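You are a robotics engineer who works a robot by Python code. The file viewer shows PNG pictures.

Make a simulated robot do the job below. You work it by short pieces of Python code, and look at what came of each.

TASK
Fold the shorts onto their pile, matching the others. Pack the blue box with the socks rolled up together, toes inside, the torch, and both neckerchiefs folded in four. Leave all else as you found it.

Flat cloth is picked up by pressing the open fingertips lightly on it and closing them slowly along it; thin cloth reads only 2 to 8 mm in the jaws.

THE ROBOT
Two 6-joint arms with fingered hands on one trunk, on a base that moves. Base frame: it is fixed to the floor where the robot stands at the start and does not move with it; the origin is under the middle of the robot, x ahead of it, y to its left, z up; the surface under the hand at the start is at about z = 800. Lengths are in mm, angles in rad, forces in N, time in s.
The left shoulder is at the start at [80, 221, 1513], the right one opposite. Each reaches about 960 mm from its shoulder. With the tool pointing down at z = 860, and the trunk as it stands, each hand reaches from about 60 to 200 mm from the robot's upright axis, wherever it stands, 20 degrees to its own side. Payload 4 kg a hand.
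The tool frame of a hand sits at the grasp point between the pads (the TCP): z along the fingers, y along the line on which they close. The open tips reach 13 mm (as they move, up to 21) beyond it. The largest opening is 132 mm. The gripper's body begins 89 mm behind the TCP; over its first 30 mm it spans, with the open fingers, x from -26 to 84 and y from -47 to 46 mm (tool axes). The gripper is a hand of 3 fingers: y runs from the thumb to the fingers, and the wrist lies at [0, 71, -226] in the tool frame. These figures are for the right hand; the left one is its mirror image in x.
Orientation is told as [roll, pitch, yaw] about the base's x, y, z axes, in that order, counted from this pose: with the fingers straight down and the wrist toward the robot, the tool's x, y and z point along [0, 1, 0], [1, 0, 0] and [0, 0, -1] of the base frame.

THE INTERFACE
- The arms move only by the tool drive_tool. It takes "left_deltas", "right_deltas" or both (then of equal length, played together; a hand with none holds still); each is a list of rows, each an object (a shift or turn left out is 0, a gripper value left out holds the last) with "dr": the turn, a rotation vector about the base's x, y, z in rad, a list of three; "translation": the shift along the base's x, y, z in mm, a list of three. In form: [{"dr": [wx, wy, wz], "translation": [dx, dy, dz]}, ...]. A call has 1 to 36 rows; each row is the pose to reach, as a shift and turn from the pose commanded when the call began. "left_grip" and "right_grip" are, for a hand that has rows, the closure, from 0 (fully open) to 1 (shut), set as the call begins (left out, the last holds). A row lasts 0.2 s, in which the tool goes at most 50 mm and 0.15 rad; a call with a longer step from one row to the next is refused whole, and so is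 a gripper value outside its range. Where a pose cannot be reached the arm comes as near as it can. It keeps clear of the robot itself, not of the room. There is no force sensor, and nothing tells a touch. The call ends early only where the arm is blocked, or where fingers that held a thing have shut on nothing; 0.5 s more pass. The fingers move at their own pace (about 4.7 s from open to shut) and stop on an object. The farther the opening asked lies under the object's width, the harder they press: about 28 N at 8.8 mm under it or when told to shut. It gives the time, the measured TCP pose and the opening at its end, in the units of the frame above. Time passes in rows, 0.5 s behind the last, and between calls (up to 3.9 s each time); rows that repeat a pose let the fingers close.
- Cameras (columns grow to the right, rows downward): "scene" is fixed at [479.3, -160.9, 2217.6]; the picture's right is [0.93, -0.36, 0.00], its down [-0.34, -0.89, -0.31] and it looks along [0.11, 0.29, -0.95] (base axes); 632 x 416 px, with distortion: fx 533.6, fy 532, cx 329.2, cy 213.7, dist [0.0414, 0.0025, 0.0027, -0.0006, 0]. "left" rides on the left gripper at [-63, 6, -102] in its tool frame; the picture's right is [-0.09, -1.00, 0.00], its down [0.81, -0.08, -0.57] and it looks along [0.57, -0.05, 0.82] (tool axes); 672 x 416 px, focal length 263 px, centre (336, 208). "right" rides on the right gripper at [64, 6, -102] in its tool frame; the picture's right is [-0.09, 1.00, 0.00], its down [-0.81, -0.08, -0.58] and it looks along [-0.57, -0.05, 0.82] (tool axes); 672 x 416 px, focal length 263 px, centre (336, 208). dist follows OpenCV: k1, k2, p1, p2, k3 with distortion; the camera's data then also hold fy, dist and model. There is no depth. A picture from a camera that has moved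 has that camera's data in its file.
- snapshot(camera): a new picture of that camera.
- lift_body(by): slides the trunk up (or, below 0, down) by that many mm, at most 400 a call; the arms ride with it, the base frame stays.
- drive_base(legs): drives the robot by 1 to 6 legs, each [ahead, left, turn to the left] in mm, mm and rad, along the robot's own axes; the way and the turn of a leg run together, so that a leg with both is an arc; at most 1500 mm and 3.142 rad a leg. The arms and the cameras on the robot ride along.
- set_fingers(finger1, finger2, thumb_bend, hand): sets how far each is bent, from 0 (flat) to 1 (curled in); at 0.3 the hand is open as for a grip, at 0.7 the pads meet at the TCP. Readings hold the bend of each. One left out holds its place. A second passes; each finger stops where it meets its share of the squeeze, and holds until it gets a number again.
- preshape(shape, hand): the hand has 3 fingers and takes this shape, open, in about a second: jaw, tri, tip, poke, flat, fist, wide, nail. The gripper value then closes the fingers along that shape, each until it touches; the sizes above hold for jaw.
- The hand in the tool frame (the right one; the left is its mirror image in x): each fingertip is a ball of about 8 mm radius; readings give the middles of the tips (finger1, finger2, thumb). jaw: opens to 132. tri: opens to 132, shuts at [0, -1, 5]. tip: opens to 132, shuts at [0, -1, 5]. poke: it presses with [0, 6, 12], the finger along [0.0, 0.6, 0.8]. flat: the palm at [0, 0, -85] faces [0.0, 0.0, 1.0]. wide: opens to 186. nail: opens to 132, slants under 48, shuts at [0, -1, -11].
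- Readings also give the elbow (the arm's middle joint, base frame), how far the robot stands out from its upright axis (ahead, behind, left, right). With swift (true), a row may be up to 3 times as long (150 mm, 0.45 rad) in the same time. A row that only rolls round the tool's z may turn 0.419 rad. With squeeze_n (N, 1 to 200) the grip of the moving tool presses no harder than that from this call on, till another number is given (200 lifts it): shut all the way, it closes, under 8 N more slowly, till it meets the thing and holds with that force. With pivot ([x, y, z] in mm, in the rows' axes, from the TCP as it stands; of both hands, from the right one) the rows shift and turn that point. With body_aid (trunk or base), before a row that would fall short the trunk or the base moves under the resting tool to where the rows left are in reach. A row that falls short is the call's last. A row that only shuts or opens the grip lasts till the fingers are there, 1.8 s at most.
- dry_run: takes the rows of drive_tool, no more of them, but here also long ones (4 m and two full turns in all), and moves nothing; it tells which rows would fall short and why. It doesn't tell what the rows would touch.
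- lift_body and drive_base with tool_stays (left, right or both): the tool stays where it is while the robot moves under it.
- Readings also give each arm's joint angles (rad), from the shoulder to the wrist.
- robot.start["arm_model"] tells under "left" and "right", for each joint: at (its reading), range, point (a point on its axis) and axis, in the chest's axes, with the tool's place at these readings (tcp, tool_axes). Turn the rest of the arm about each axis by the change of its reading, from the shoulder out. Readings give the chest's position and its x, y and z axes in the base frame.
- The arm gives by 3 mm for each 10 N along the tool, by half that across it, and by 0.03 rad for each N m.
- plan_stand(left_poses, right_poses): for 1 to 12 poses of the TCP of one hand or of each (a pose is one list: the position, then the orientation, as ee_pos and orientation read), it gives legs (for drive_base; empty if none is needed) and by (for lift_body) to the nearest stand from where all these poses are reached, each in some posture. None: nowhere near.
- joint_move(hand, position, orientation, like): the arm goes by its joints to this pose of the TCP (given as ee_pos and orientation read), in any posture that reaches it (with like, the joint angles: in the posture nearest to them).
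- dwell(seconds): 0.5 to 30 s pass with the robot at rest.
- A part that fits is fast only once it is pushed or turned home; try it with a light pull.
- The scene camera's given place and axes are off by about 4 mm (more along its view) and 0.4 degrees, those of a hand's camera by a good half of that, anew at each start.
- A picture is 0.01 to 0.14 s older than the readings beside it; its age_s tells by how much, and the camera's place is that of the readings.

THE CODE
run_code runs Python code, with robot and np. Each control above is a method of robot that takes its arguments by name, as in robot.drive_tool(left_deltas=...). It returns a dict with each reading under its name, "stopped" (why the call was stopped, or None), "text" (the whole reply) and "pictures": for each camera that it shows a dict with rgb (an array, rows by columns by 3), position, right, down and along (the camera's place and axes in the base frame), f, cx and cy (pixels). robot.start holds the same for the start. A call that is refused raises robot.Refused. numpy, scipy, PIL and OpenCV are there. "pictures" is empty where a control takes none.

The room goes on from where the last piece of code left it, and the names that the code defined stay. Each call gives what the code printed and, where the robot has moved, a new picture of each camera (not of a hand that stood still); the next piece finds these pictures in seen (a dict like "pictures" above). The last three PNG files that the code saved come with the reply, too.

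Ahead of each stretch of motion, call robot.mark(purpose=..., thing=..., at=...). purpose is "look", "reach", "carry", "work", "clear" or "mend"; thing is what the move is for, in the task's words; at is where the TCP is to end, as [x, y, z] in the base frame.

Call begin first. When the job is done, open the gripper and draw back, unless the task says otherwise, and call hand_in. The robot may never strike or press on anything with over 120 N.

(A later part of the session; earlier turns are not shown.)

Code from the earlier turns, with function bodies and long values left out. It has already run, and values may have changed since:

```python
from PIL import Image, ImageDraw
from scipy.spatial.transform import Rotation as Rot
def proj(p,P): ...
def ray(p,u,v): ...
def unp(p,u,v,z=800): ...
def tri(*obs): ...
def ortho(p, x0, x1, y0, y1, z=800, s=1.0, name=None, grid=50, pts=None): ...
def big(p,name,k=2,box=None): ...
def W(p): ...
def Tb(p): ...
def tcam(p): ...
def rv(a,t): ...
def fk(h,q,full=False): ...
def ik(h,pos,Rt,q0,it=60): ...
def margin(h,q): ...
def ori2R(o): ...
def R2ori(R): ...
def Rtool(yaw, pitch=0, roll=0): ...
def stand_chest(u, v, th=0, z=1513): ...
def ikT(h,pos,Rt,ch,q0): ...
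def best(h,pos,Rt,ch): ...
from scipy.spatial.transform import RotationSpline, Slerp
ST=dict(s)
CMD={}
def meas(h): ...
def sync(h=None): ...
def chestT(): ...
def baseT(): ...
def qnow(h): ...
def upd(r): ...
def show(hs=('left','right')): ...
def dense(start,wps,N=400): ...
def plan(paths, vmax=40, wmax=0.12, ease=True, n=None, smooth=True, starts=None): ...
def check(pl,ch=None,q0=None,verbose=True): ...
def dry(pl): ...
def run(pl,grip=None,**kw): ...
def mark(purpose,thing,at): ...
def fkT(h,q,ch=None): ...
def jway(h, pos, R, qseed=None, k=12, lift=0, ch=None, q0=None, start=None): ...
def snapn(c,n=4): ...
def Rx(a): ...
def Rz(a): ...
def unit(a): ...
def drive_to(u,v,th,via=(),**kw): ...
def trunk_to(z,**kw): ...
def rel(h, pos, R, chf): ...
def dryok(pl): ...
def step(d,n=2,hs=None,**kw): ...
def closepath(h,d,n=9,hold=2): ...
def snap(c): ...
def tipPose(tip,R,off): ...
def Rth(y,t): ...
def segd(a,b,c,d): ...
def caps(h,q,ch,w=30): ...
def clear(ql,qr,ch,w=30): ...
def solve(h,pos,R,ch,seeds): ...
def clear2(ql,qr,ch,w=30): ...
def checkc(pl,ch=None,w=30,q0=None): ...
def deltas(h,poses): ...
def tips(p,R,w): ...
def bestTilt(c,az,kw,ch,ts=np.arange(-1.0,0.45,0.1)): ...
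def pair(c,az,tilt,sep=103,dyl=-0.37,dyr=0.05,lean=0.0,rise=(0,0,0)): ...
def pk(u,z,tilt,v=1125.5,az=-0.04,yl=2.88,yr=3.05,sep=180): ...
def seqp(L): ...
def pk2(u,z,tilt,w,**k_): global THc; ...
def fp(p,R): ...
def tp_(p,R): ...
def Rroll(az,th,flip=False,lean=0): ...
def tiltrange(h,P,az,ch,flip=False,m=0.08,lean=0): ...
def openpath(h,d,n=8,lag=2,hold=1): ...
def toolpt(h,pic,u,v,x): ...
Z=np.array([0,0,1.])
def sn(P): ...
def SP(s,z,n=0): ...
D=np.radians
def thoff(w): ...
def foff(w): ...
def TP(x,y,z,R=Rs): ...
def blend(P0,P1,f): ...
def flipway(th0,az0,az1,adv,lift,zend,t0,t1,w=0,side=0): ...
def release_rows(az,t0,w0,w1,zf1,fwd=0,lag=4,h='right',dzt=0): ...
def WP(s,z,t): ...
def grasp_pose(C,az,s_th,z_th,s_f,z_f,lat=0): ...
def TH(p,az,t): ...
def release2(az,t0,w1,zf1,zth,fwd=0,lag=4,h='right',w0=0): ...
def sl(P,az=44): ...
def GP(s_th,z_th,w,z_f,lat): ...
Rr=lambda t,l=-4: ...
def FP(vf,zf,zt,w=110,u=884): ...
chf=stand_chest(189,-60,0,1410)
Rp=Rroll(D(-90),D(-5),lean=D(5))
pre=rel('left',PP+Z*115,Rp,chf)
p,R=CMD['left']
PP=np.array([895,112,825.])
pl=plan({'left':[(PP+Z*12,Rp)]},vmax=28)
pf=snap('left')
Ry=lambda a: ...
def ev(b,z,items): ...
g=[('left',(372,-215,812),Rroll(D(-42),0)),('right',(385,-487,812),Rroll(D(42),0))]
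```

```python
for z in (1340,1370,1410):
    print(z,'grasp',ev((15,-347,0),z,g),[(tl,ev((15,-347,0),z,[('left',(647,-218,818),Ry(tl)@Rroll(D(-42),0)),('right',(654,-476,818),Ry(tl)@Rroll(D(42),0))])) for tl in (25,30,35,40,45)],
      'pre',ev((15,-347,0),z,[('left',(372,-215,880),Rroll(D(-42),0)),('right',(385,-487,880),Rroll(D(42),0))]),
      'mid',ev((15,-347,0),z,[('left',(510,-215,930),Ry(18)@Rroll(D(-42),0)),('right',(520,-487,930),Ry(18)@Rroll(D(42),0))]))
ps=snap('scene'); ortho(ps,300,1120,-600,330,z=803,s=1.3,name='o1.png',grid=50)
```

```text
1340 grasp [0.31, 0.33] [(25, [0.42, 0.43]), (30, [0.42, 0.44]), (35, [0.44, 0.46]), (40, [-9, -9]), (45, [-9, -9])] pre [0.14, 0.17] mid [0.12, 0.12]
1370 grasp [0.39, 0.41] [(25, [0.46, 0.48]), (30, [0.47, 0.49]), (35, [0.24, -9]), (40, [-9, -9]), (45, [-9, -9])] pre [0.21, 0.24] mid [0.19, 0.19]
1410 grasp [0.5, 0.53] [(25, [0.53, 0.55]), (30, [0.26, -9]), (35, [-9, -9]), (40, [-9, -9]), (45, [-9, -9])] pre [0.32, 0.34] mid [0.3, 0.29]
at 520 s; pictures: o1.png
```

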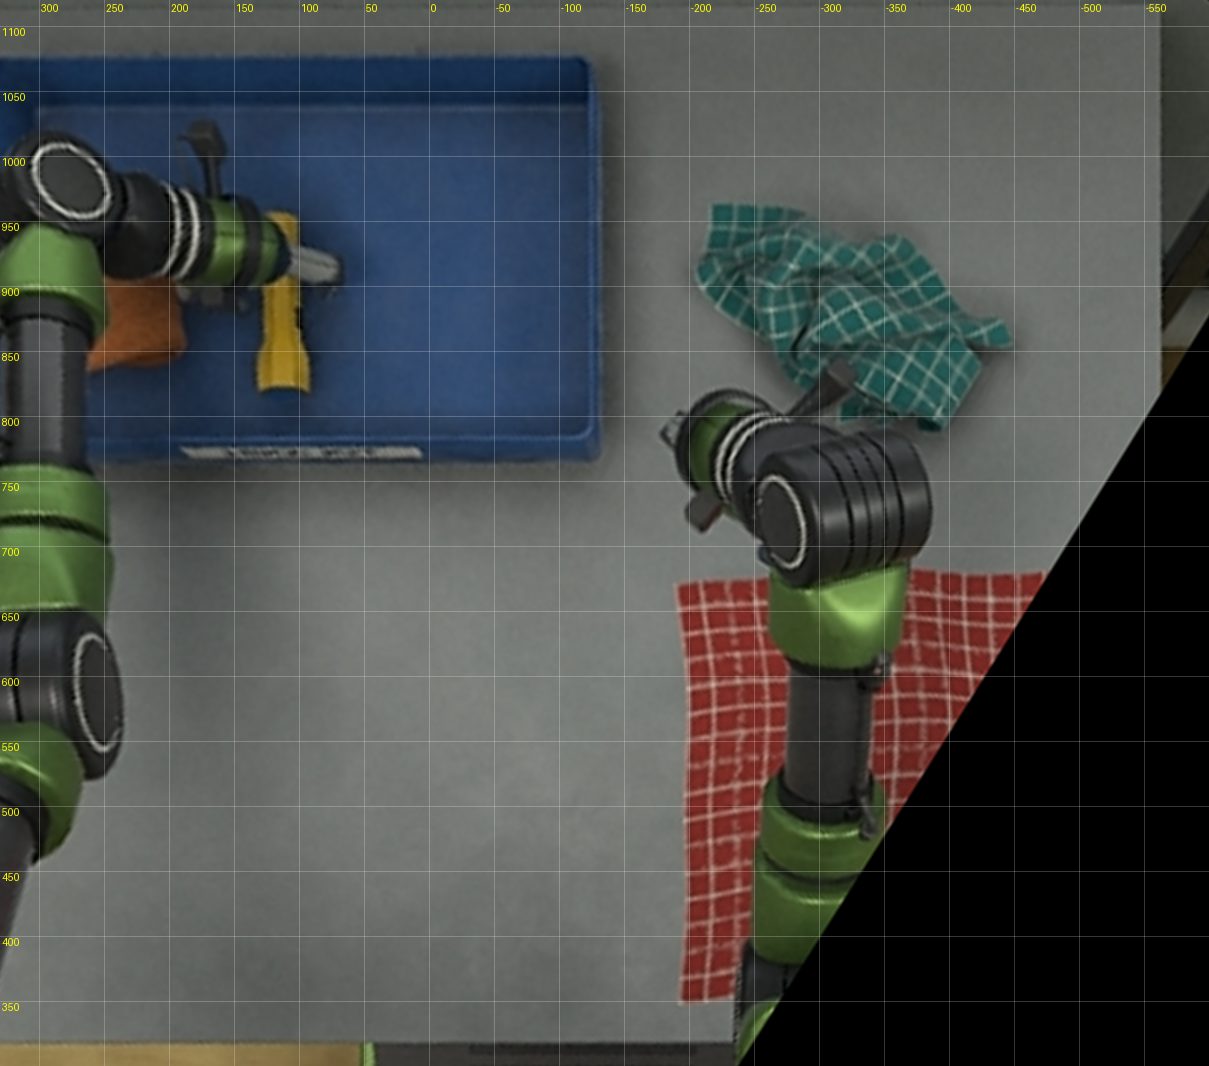

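```python
chf=stand_chest(15,-347,0,1350)
preL=rel('left',np.array([372,-215,880.]),Rroll(D(-42),0),chf); preR=rel('right',np.array([385,-487,880.]),Rroll(D(42),0),chf)
print(preL[0],preR[0])
p,R=CMD['left']; pR,RR=CMD['right']
wl=[(p+np.array([-4,3,60.]),R),(np.array([850,108,935.]),Rroll(D(-84),D(-4),lean=D(4))),(np.array([740,95,948.]),Rroll(D(-68),D(-2),lean=D(2))),preL]
wr=[(pR+(preR[0]-pR)*f,Slerp([0,1],Rot.from_matrix([RR,preR[1]]))(f).as_matrix()) for f in (0.05,0.25,0.55,1.0)]
pl=plan({'left':wl,'right':wr},vmax=40,wmax=0.11); check(pl); checkc(pl)
if dryok(pl):
    mark('reach','red neckerchief (near corners)',[372,-215,812])
    run(pl,grip={'left':1-34/132,'right':1-34/132})
    drive_to(15,-347,0,via=[(50,-170,0)]); trunk_to(1350); ps=snap('scene'); sync(); show()
    pf=snap('left'); pr=snap('right')
    ortho(pf,300,480,-300,-140,z=802,s=4,name='o1.png',grid=20); ortho(pr,300,480,-560,-400,z=802,s=4,name='o2.png',grid=20)
```

```text
[544.   70.1 940. ] [ 556.8 -201.9  940. ]
left rows 13 min margin 0.17 at 12 max dq 0.23 err 0.0001 q end [-0.19, -0.36, 2.4, 0.34, -1.42, 2.65] low elbow [ 265.9  160.2 1033.1]
right rows 13 min margin 0.19 at 12 max dq 0.06 err 0.0001 q end [-0.14, -0.33, 2.37, 0.37, -1.45, 2.62] low elbow [ 264.7 -282.  1033. ]
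clear (177, 'th1', 'th1', 12)
left pos [ 364.9 -211.7  879.5] err [0. 0. 0.] ori [-0.0, 0.0, 2.41] w 33.5 q [-0.18, -0.37, 2.4, 0.35, -1.42, 2.64]
right pos [ 377.8 -485.6  881. ] err [0. 0. 0.] ori [0.0, -0.0, -2.41] w 34.1 q [-0.14, -0.33, 2.38, 0.37, -1.45, 2.62]
t 527.5 base [12.476, -345.159, 0.001] chest z 1349.8
at 528 s; pictures: scene, right, left, o1.png, o2.png
```

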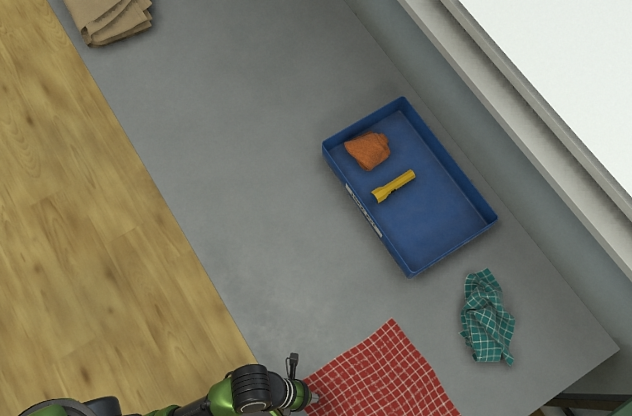

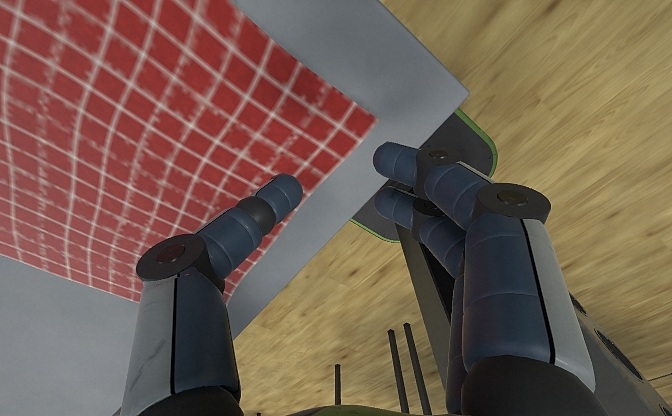

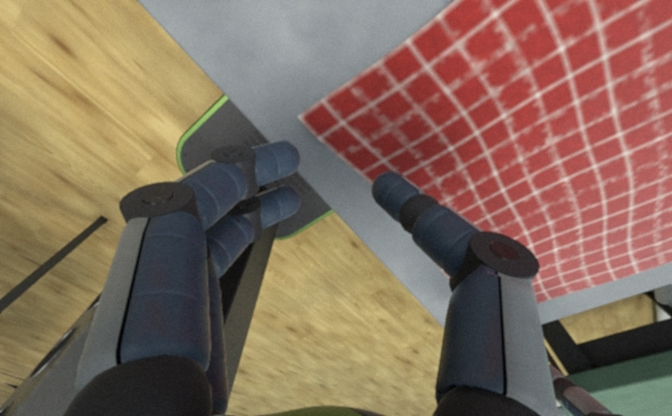

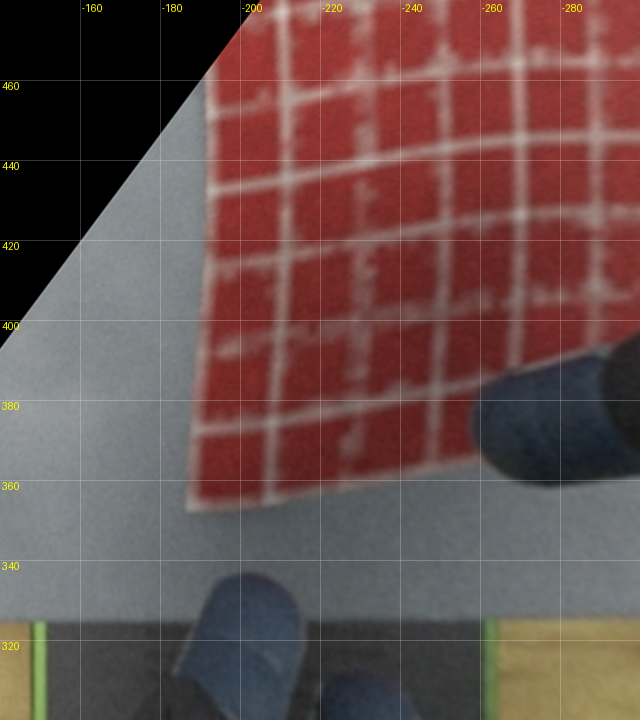

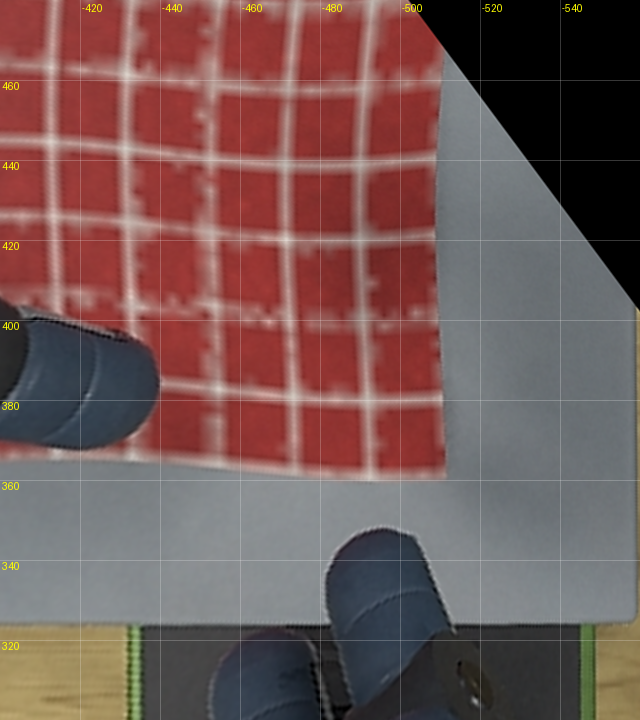

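```python
def u3(a): return np.r_[unit(D(a))[:2],0]
CL=np.array([352.5,-186.5,0]); CR=np.array([360.5,-511.5,0]); aL,aR=-41,44
GL=(CL+u3(aL)*29+Z*812.3,Rroll(D(aL),0)); GR=(CR+u3(aR)*29+Z*812.3,Rroll(D(aR),0))
pl=plan({'left':[(GL[0]+Z*8,GL[1])],'right':[(GR[0]+Z*8,GR[1])]},vmax=22)
for dz in (3,0,0): pl['left'].append((GL[0]+Z*dz,GL[1])); pl['right'].append((GR[0]+Z*dz,GR[1]))
check(pl); run(pl); show()
pf=snap('left'); pr=snap('right')
Image.fromarray(np.vstack([pf['rgb'],pr['rgb']])).save('a.png')
run({'left':closepath('left',u3(aL)*17,n=6,hold=3),'right':closepath('right',u3(aR)*17,n=6,hold=3)},grip={'left':1,'right':1}); show()
pf=snap('left'); pr=snap('right'); big(pf,'l1.png',2); big(pr,'r1.png',2)
```

```text
left rows 8 min margin 0.19 at 0 max dq 0.05 err 0.0002 q end [-0.15, -0.39, 2.21, 0.38, -1.23, 2.56] low elbow [  -8.2 -107.3  986.2]
right rows 8 min margin 0.21 at 0 max dq 0.05 err 0.0002 q end [-0.11, -0.36, 2.19, 0.43, -1.28, 2.47] low elbow [   5.5 -577.4  982.4]
left pos [ 374.8 -205.4  814.7] err [0.4 0.1 2.4] ori [-0.0, 0.01, 2.42] w 33.9 q [-0.15, -0.4, 2.22, 0.38, -1.23, 2.56]
right pos [ 381.  -490.9  814.4] err [-0.4  0.5  2.1] ori [0.0, 0.0, -2.37] w 34.3 q [-0.11, -0.38, 2.21, 0.42, -1.27, 2.47]
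t 529.3 base [12.378, -345.139, 0.001] chest z 1350.2
left pos [ 387.1 -216.7  814.7] err [-0.2 -0.   2.4] ori [0.0, 0.0, 2.42] w 0.0 q [-0.19, -0.35, 2.2, 0.35, -1.23, 2.6]
right pos [ 392.8 -479.4  813.5] err [-0.8  0.2  1.2] ori [0.0, 0.0, -2.37] w 0.0 q [-0.15, -0.34, 2.18, 0.4, -1.26, 2.51]
t 531.7 base [12.378, -345.139, 0.001] chest z 1349.8
at 532 s; pictures: scene, right, left, a.png, l1.png, r1.png
```

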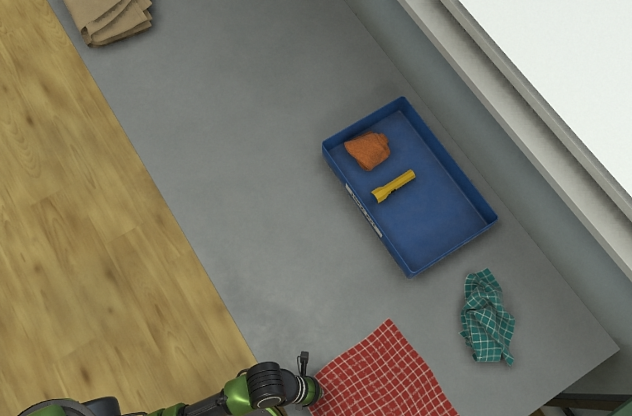

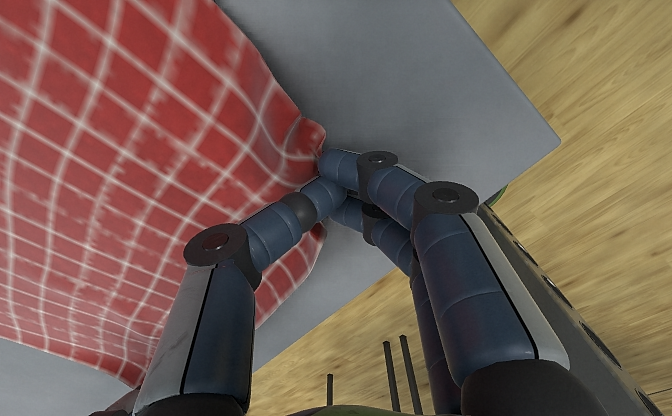

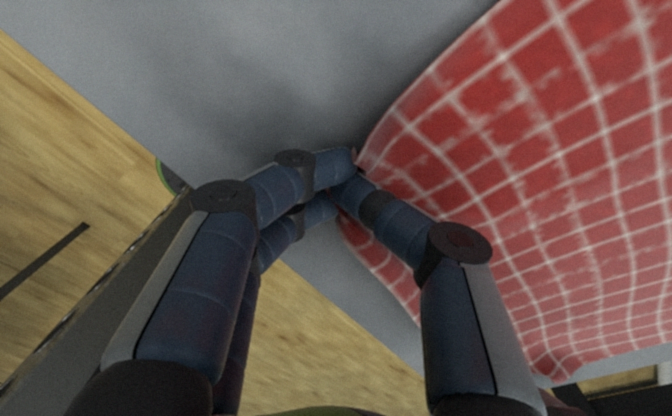

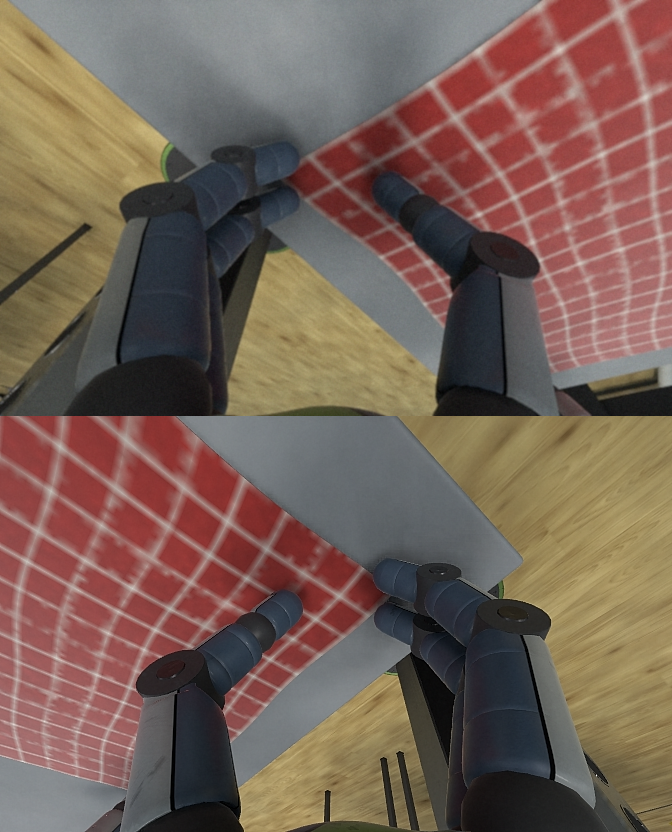

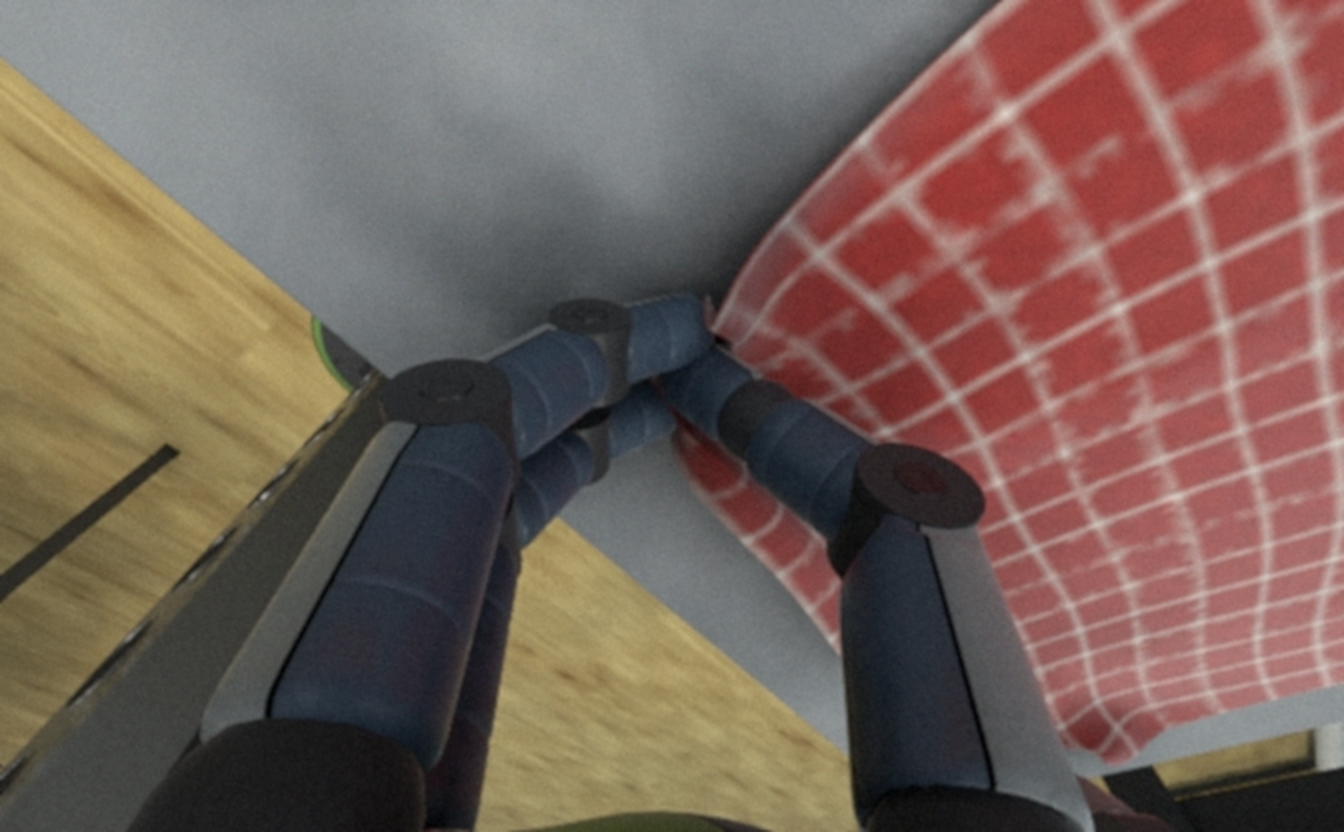

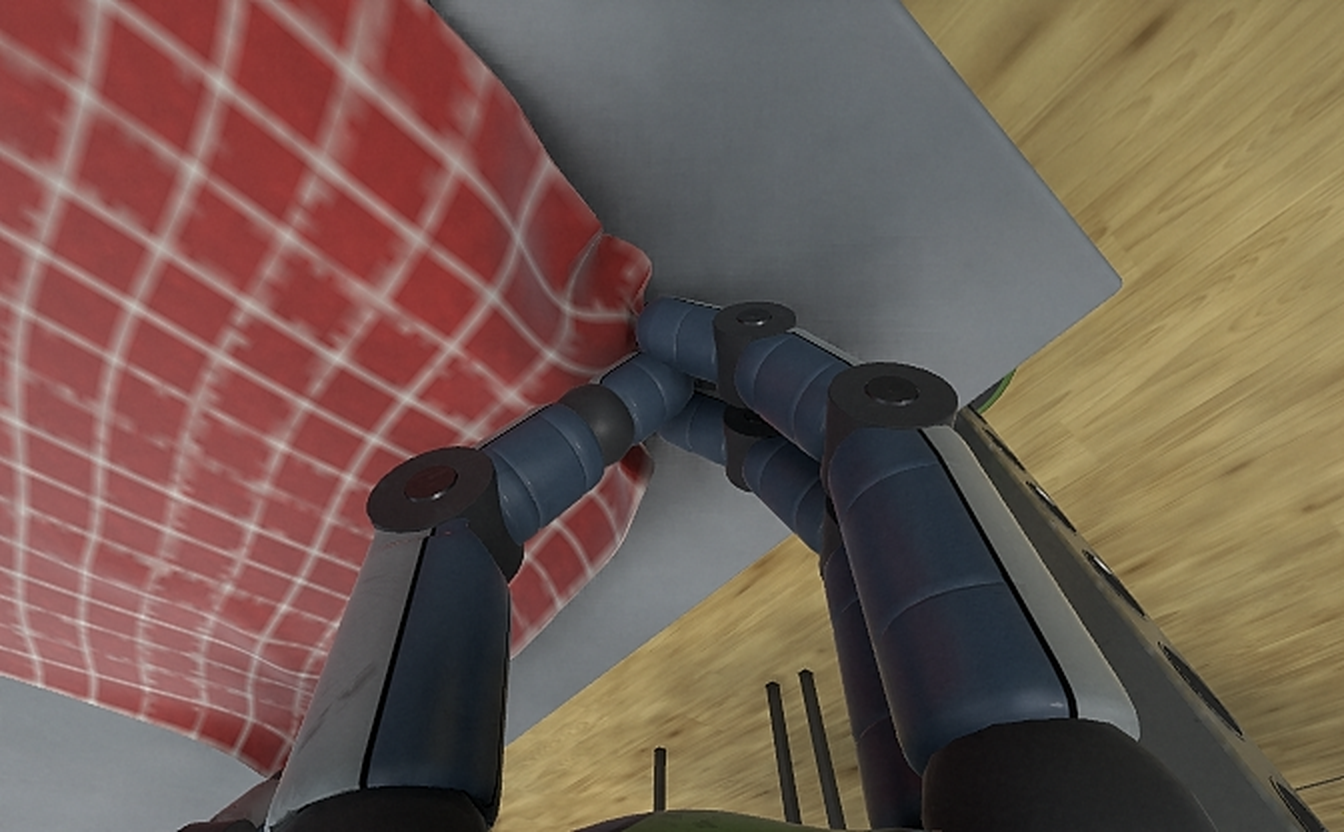

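```python
pL,RL=CMD['left']; pR,RR=CMD['right']
pl=plan({'left':[(pL+np.array([6,1,22.]),Ry(2)@RL),(pL+np.array([30,3,58.]),Ry(6)@RL)],'right':[(pR+np.array([6,-1,22.]),Ry(2)@RR),(pR+np.array([30,-3,58.]),Ry(6)@RR)]},vmax=14)
check(pl); mark('work','red neckerchief (first fold)',[647,-218,818]); run(pl); show()
ps=snap('scene'); pf=snap('left'); pr=snap('right'); big(pf,'l1.png',2); big(pr,'r1.png',2)
```

```text
left rows 7 min margin 0.32 at 6 max dq 0.06 err 0.0000 q end [-0.14, -0.15, 2.2, 0.37, -1.55, 2.68] low elbow [  71.  -121.6  973.8]
right rows 7 min margin 0.37 at 3 max dq 0.06 err 0.0000 q end [-0.11, -0.13, 2.18, 0.41, -1.57, 2.61] low elbow [  78.5 -566.9  973.4]
left pos [ 417.7 -213.5  869.6] err [ 0.5  0.1 -0.7] ori [0.07, -0.08, 2.42] w 0.0 q [-0.15, -0.16, 2.22, 0.36, -1.54, 2.68]
right pos [ 423.7 -480.8  869.8] err [ 0.1  1.8 -0.5] ori [-0.07, -0.07, -2.37] w 0.0 q [-0.12, -0.14, 2.2, 0.41, -1.57, 2.62]
t 534.4 base [12.378, -345.139, 0.001] chest z 1349.9
at 534 s; pictures: scene, right, left, l1.png, r1.png
```

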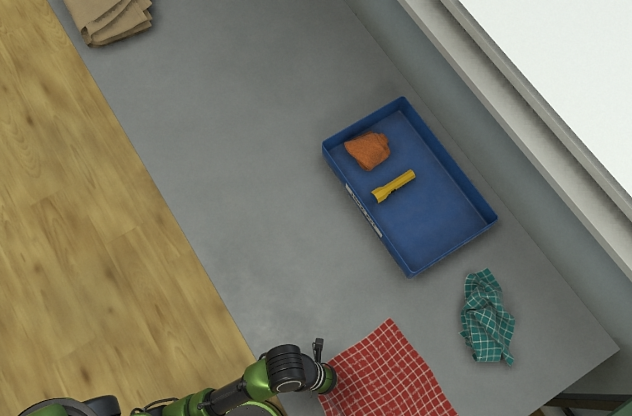

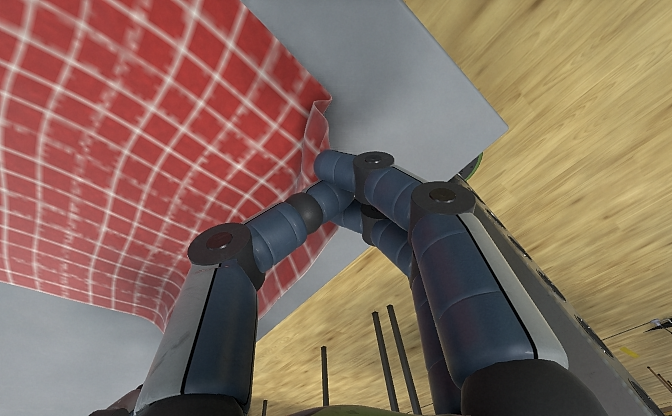

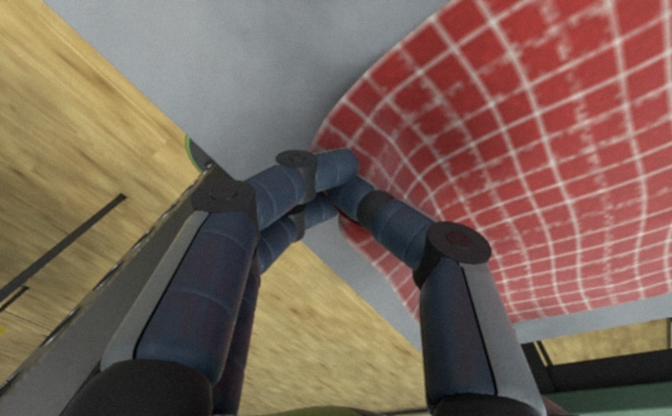

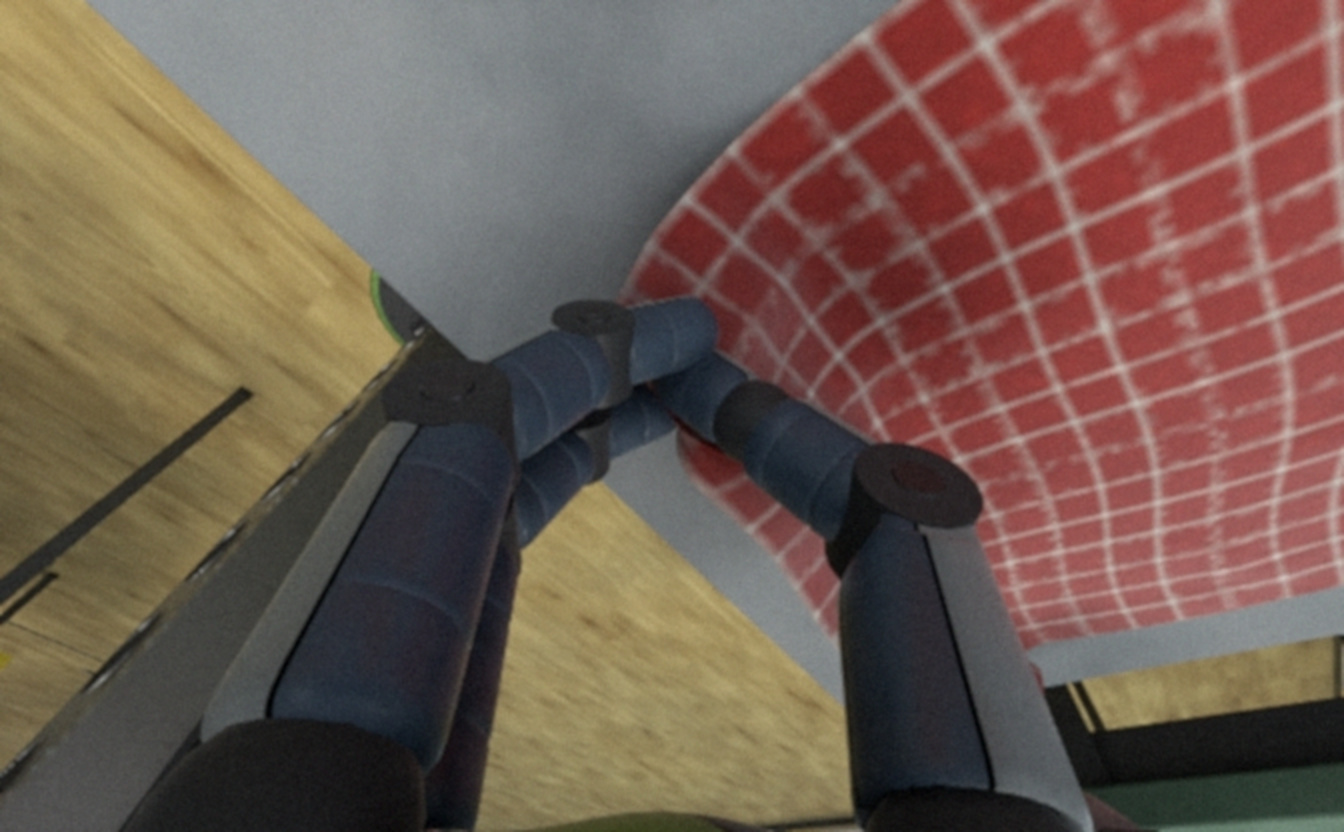

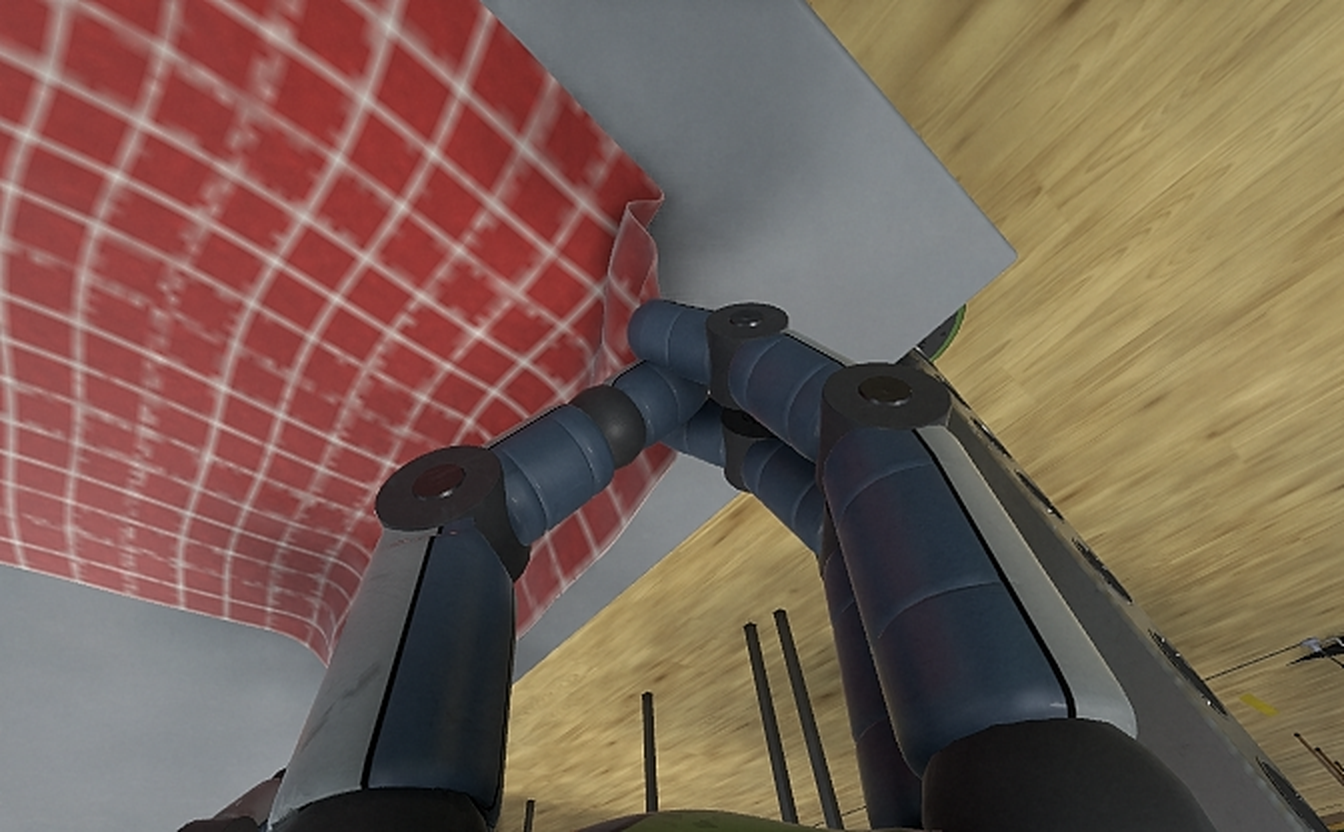

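```python
ortho(ps,330,720,-520,-140,z=802,s=2.5,name='o1.png',grid=50)
ortho(pr,330,720,-560,-140,z=802,s=2.5,name='o2.png',grid=50)
ortho(pf,330,720,-560,-140,z=802,s=2.5,name='o3.png',grid=50)
```

```text
at 534 s; pictures: o1.png, o2.png, o3.png
```

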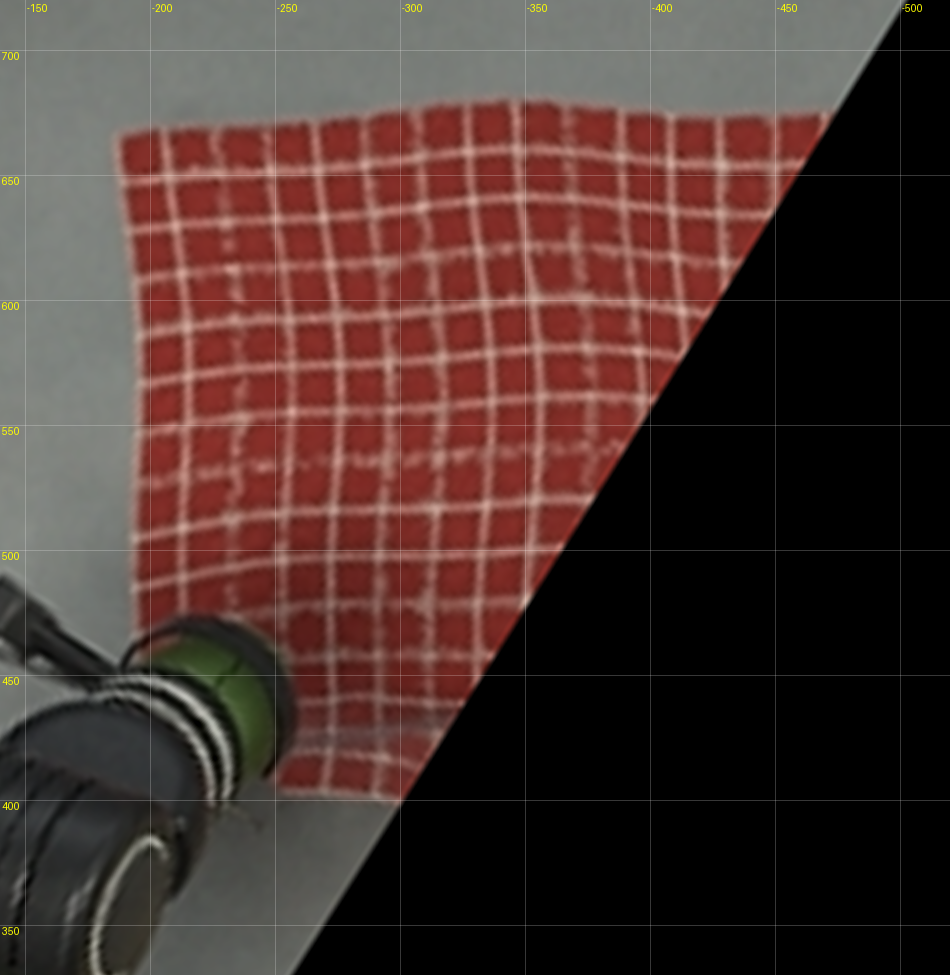

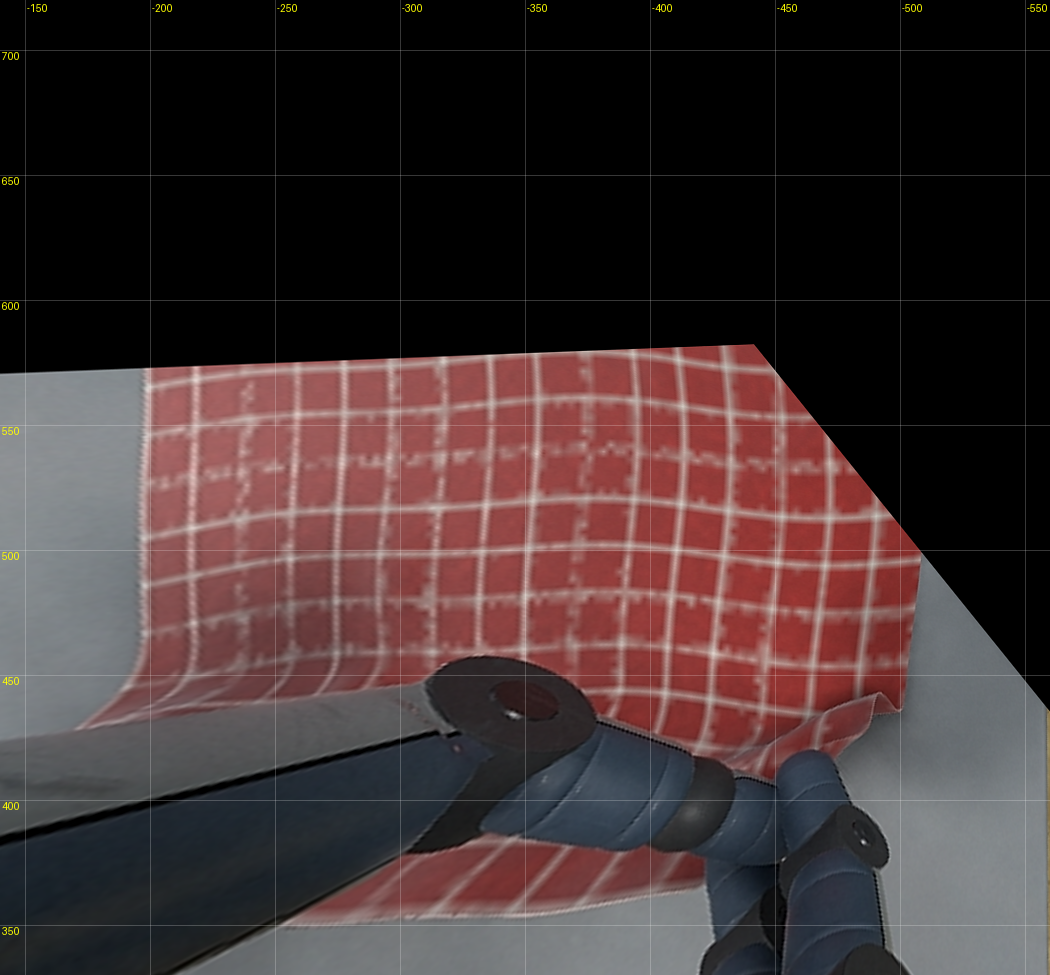

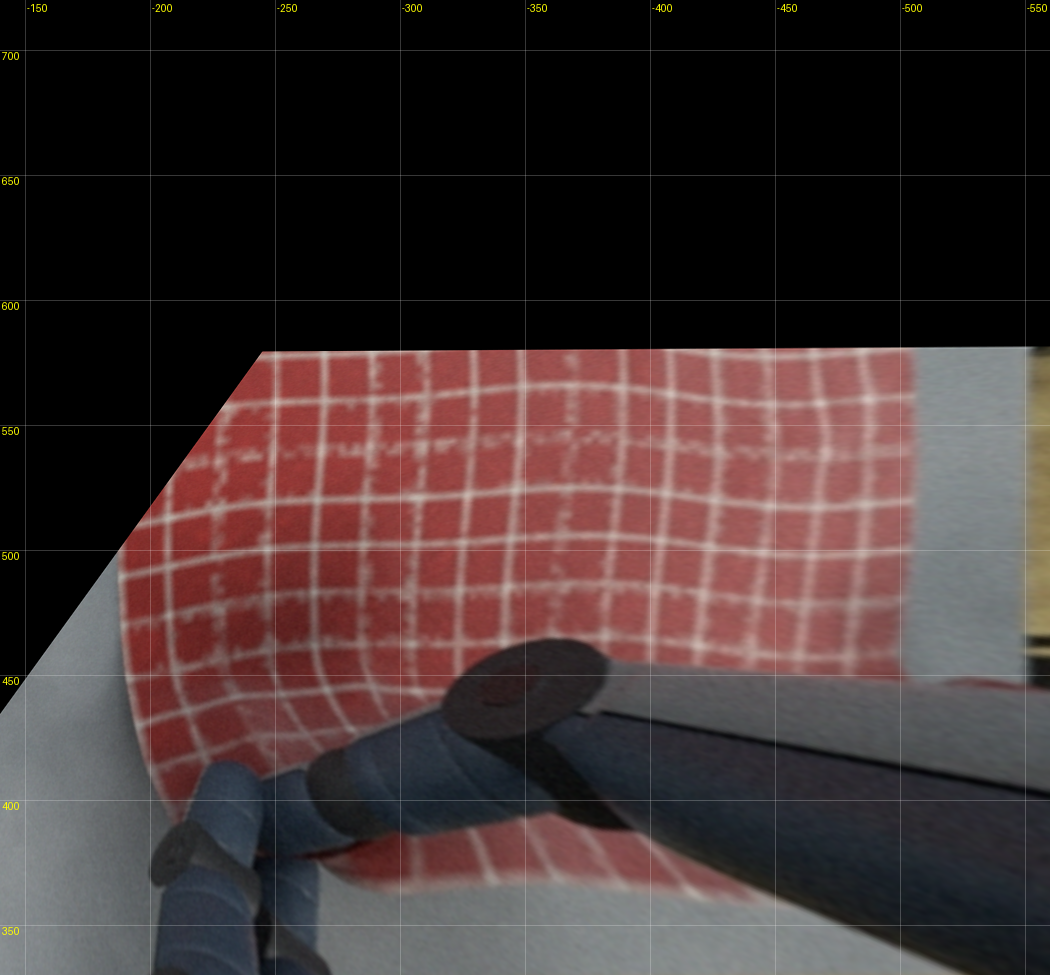

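```python
RL0,RR0=Rroll(D(aL),0),Rroll(D(aR),0)
pl=plan({'left':[(np.array([465,-208,915.]),Ry(13)@RL0),(np.array([530,-204,935.]),Ry(24)@RL0)],'right':[(np.array([470,-487,915.]),Ry(13)@RR0),(np.array([535,-491,935.]),Ry(24)@RR0)]},vmax=16)
check(pl); checkc(pl); run(pl); show()
ps=snap('scene'); pf=snap('left'); pr=snap('right'); big(pf,'l1.png',2); big(pr,'r1.png',2); big(ps,'s1.png',5,(300,280,480,416))
```

```text
left rows 11 min margin 0.10 at 10 max dq 0.08 err 0.0000 q end [-0.07, 0.38, 1.74, 0.45, -1.91, 2.79] low elbow [  94.  -124.6  973.5]
right rows 11 min margin 0.09 at 10 max dq 0.08 err 0.0000 q end [-0.05, 0.39, 1.71, 0.49, -1.92, 2.74] low elbow [  85.9 -566.1  973.3]
clear (174, 'th1', 'th1', 0)
left pos [ 530.7 -203.2  934.7] err [ 0.7  0.8 -0.3] ori [0.28, -0.31, 2.38] w 0.0 q [-0.07, 0.37, 1.77, 0.45, -1.92, 2.79]
right pos [ 535.4 -488.9  934.8] err [ 0.4  2.1 -0.2] ori [-0.29, -0.3, -2.33] w 0.3 q [-0.06, 0.38, 1.74, 0.48, -1.92, 2.75]
t 538.9 base [12.378, -345.139, 0.001] chest z 1349.9
at 539 s; pictures: scene, right, left, l1.png, r1.png, s1.png
```

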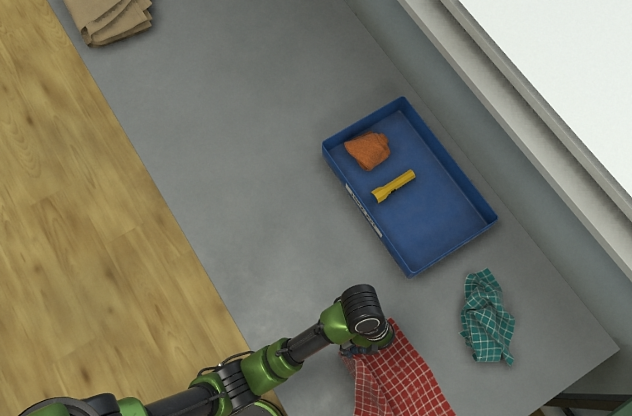

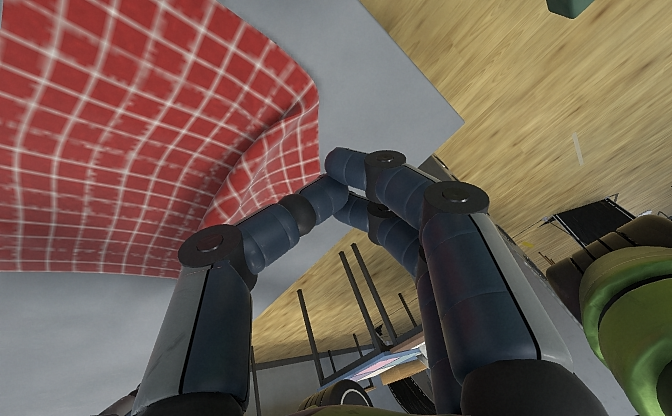

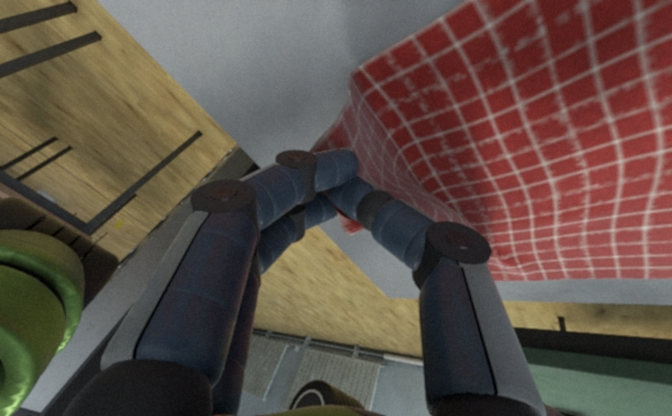

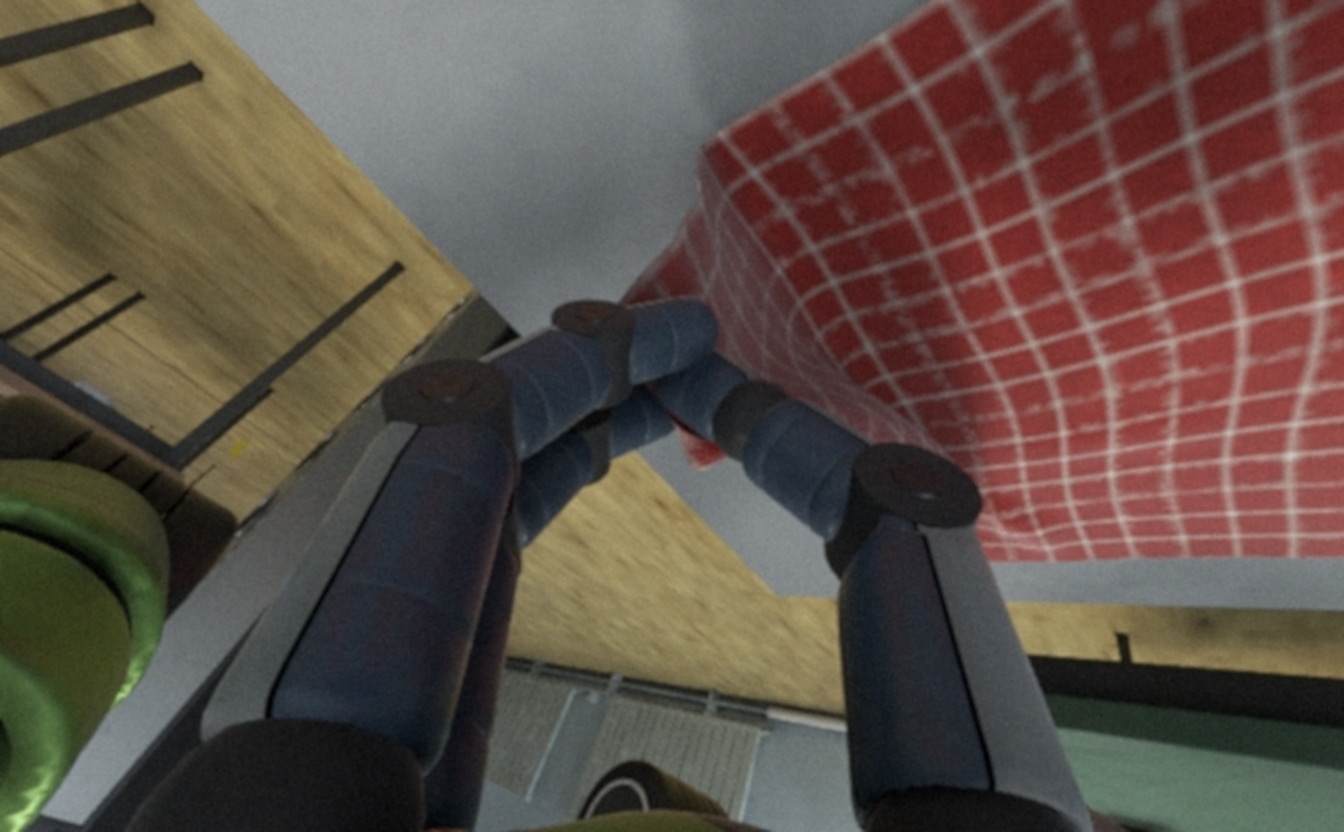

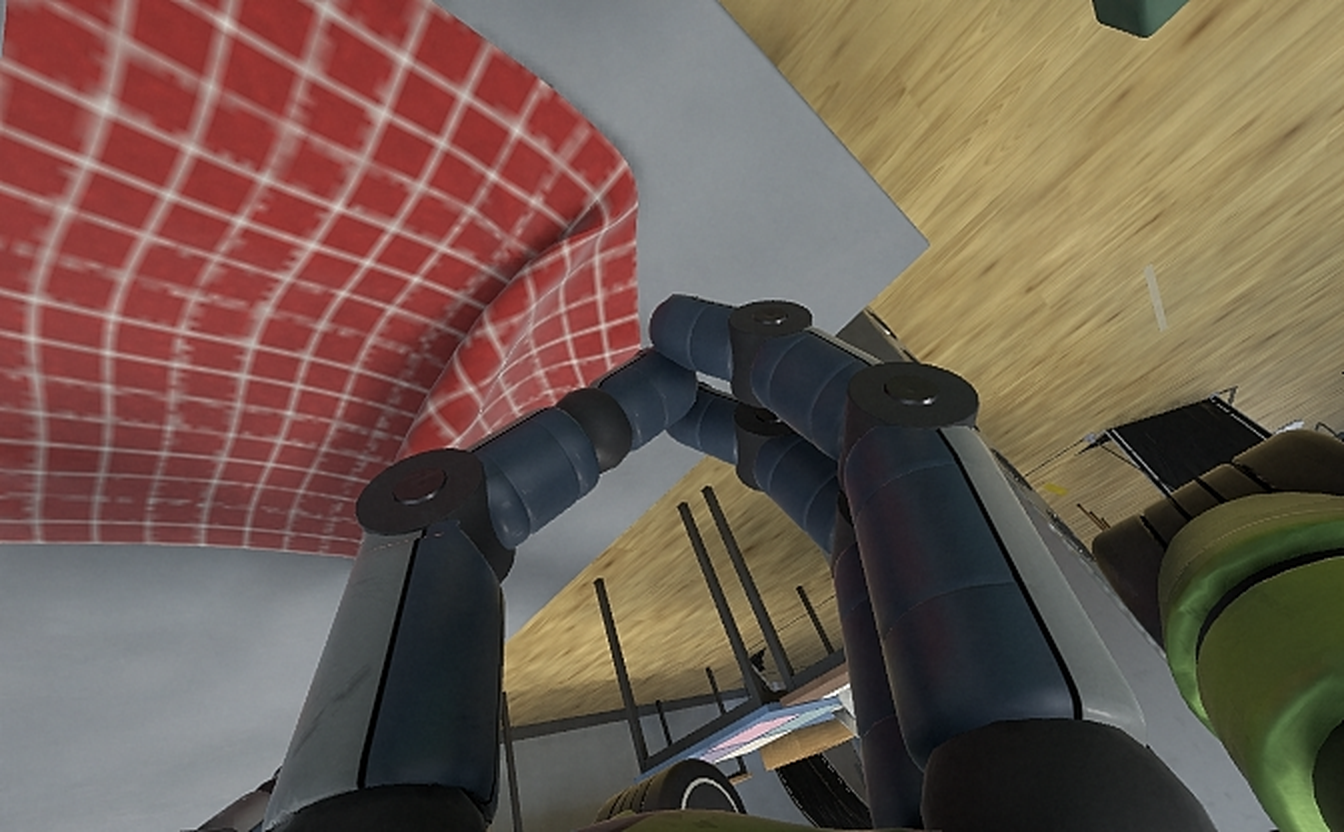

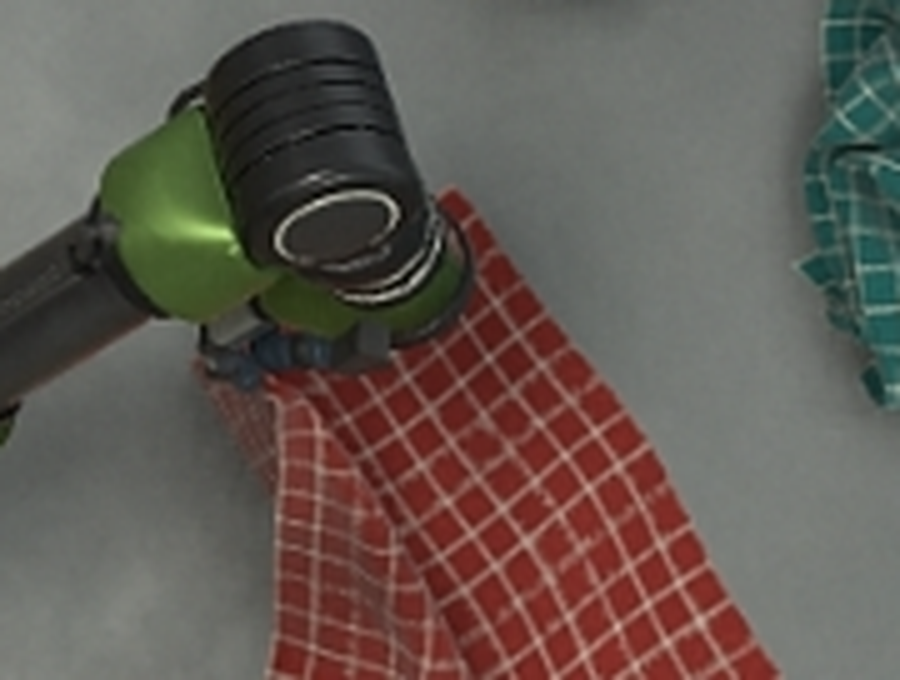

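```python
ortho(pr,330,720,-560,-140,z=803,s=2.5,name='o2.png',grid=50)
ortho(pf,330,720,-560,-140,z=803,s=2.5,name='o3.png',grid=50)
print(ST['text'][:900])
```

```text
t: 538.9
left_ee_pos: [560.5, -93.7, 934.7]
left_orientation: [0.283, -0.314, 2.58]
left_gripper_width: 0.0
left_shape: jaw
left_bend: [0.74, 0.72, 0.71]
left_fingertips: [[-12.3, -2.1, 2.5], [12.6, 3.7, 5.6], [0.5, -3.6, 3.1]]
left_joint angles: [-0.07, 0.367, 0.0, 1.768, 0.45, -1.922, 2.793]
left_elbow: [284.0, -81.0, 1014.0]
right_ee_pos: [621.9, -372.8, 934.8]
right_orientation: [-0.295, -0.297, -2.128]
right_gripper_width: 0.3
right_shape: jaw
right_bend: [0.72, 0.72, 0.78]
right_fingertips: [[12.0, 3.6, 4.8], [-12.1, 3.5, 3.6], [-0.6, -4.5, 0.7]]
right_joint angles: [-0.058, 0.38, 0.0, 1.745, 0.485, -1.925, 2.747]
right_elbow: [371.0, -491.0, 1016.0]
left joints allow a turn about the tool's z of: [0.349, -0.175]
right joints allow a turn about the tool's z of: [0.349, -0.349]
trunk travel left (down, up): [-603.0, 237.0]
robot x, y, heading: [80.7, -335.8, 0.201]
stands out: [630.
at 539 s; pictures: o2.png, o3.png
```

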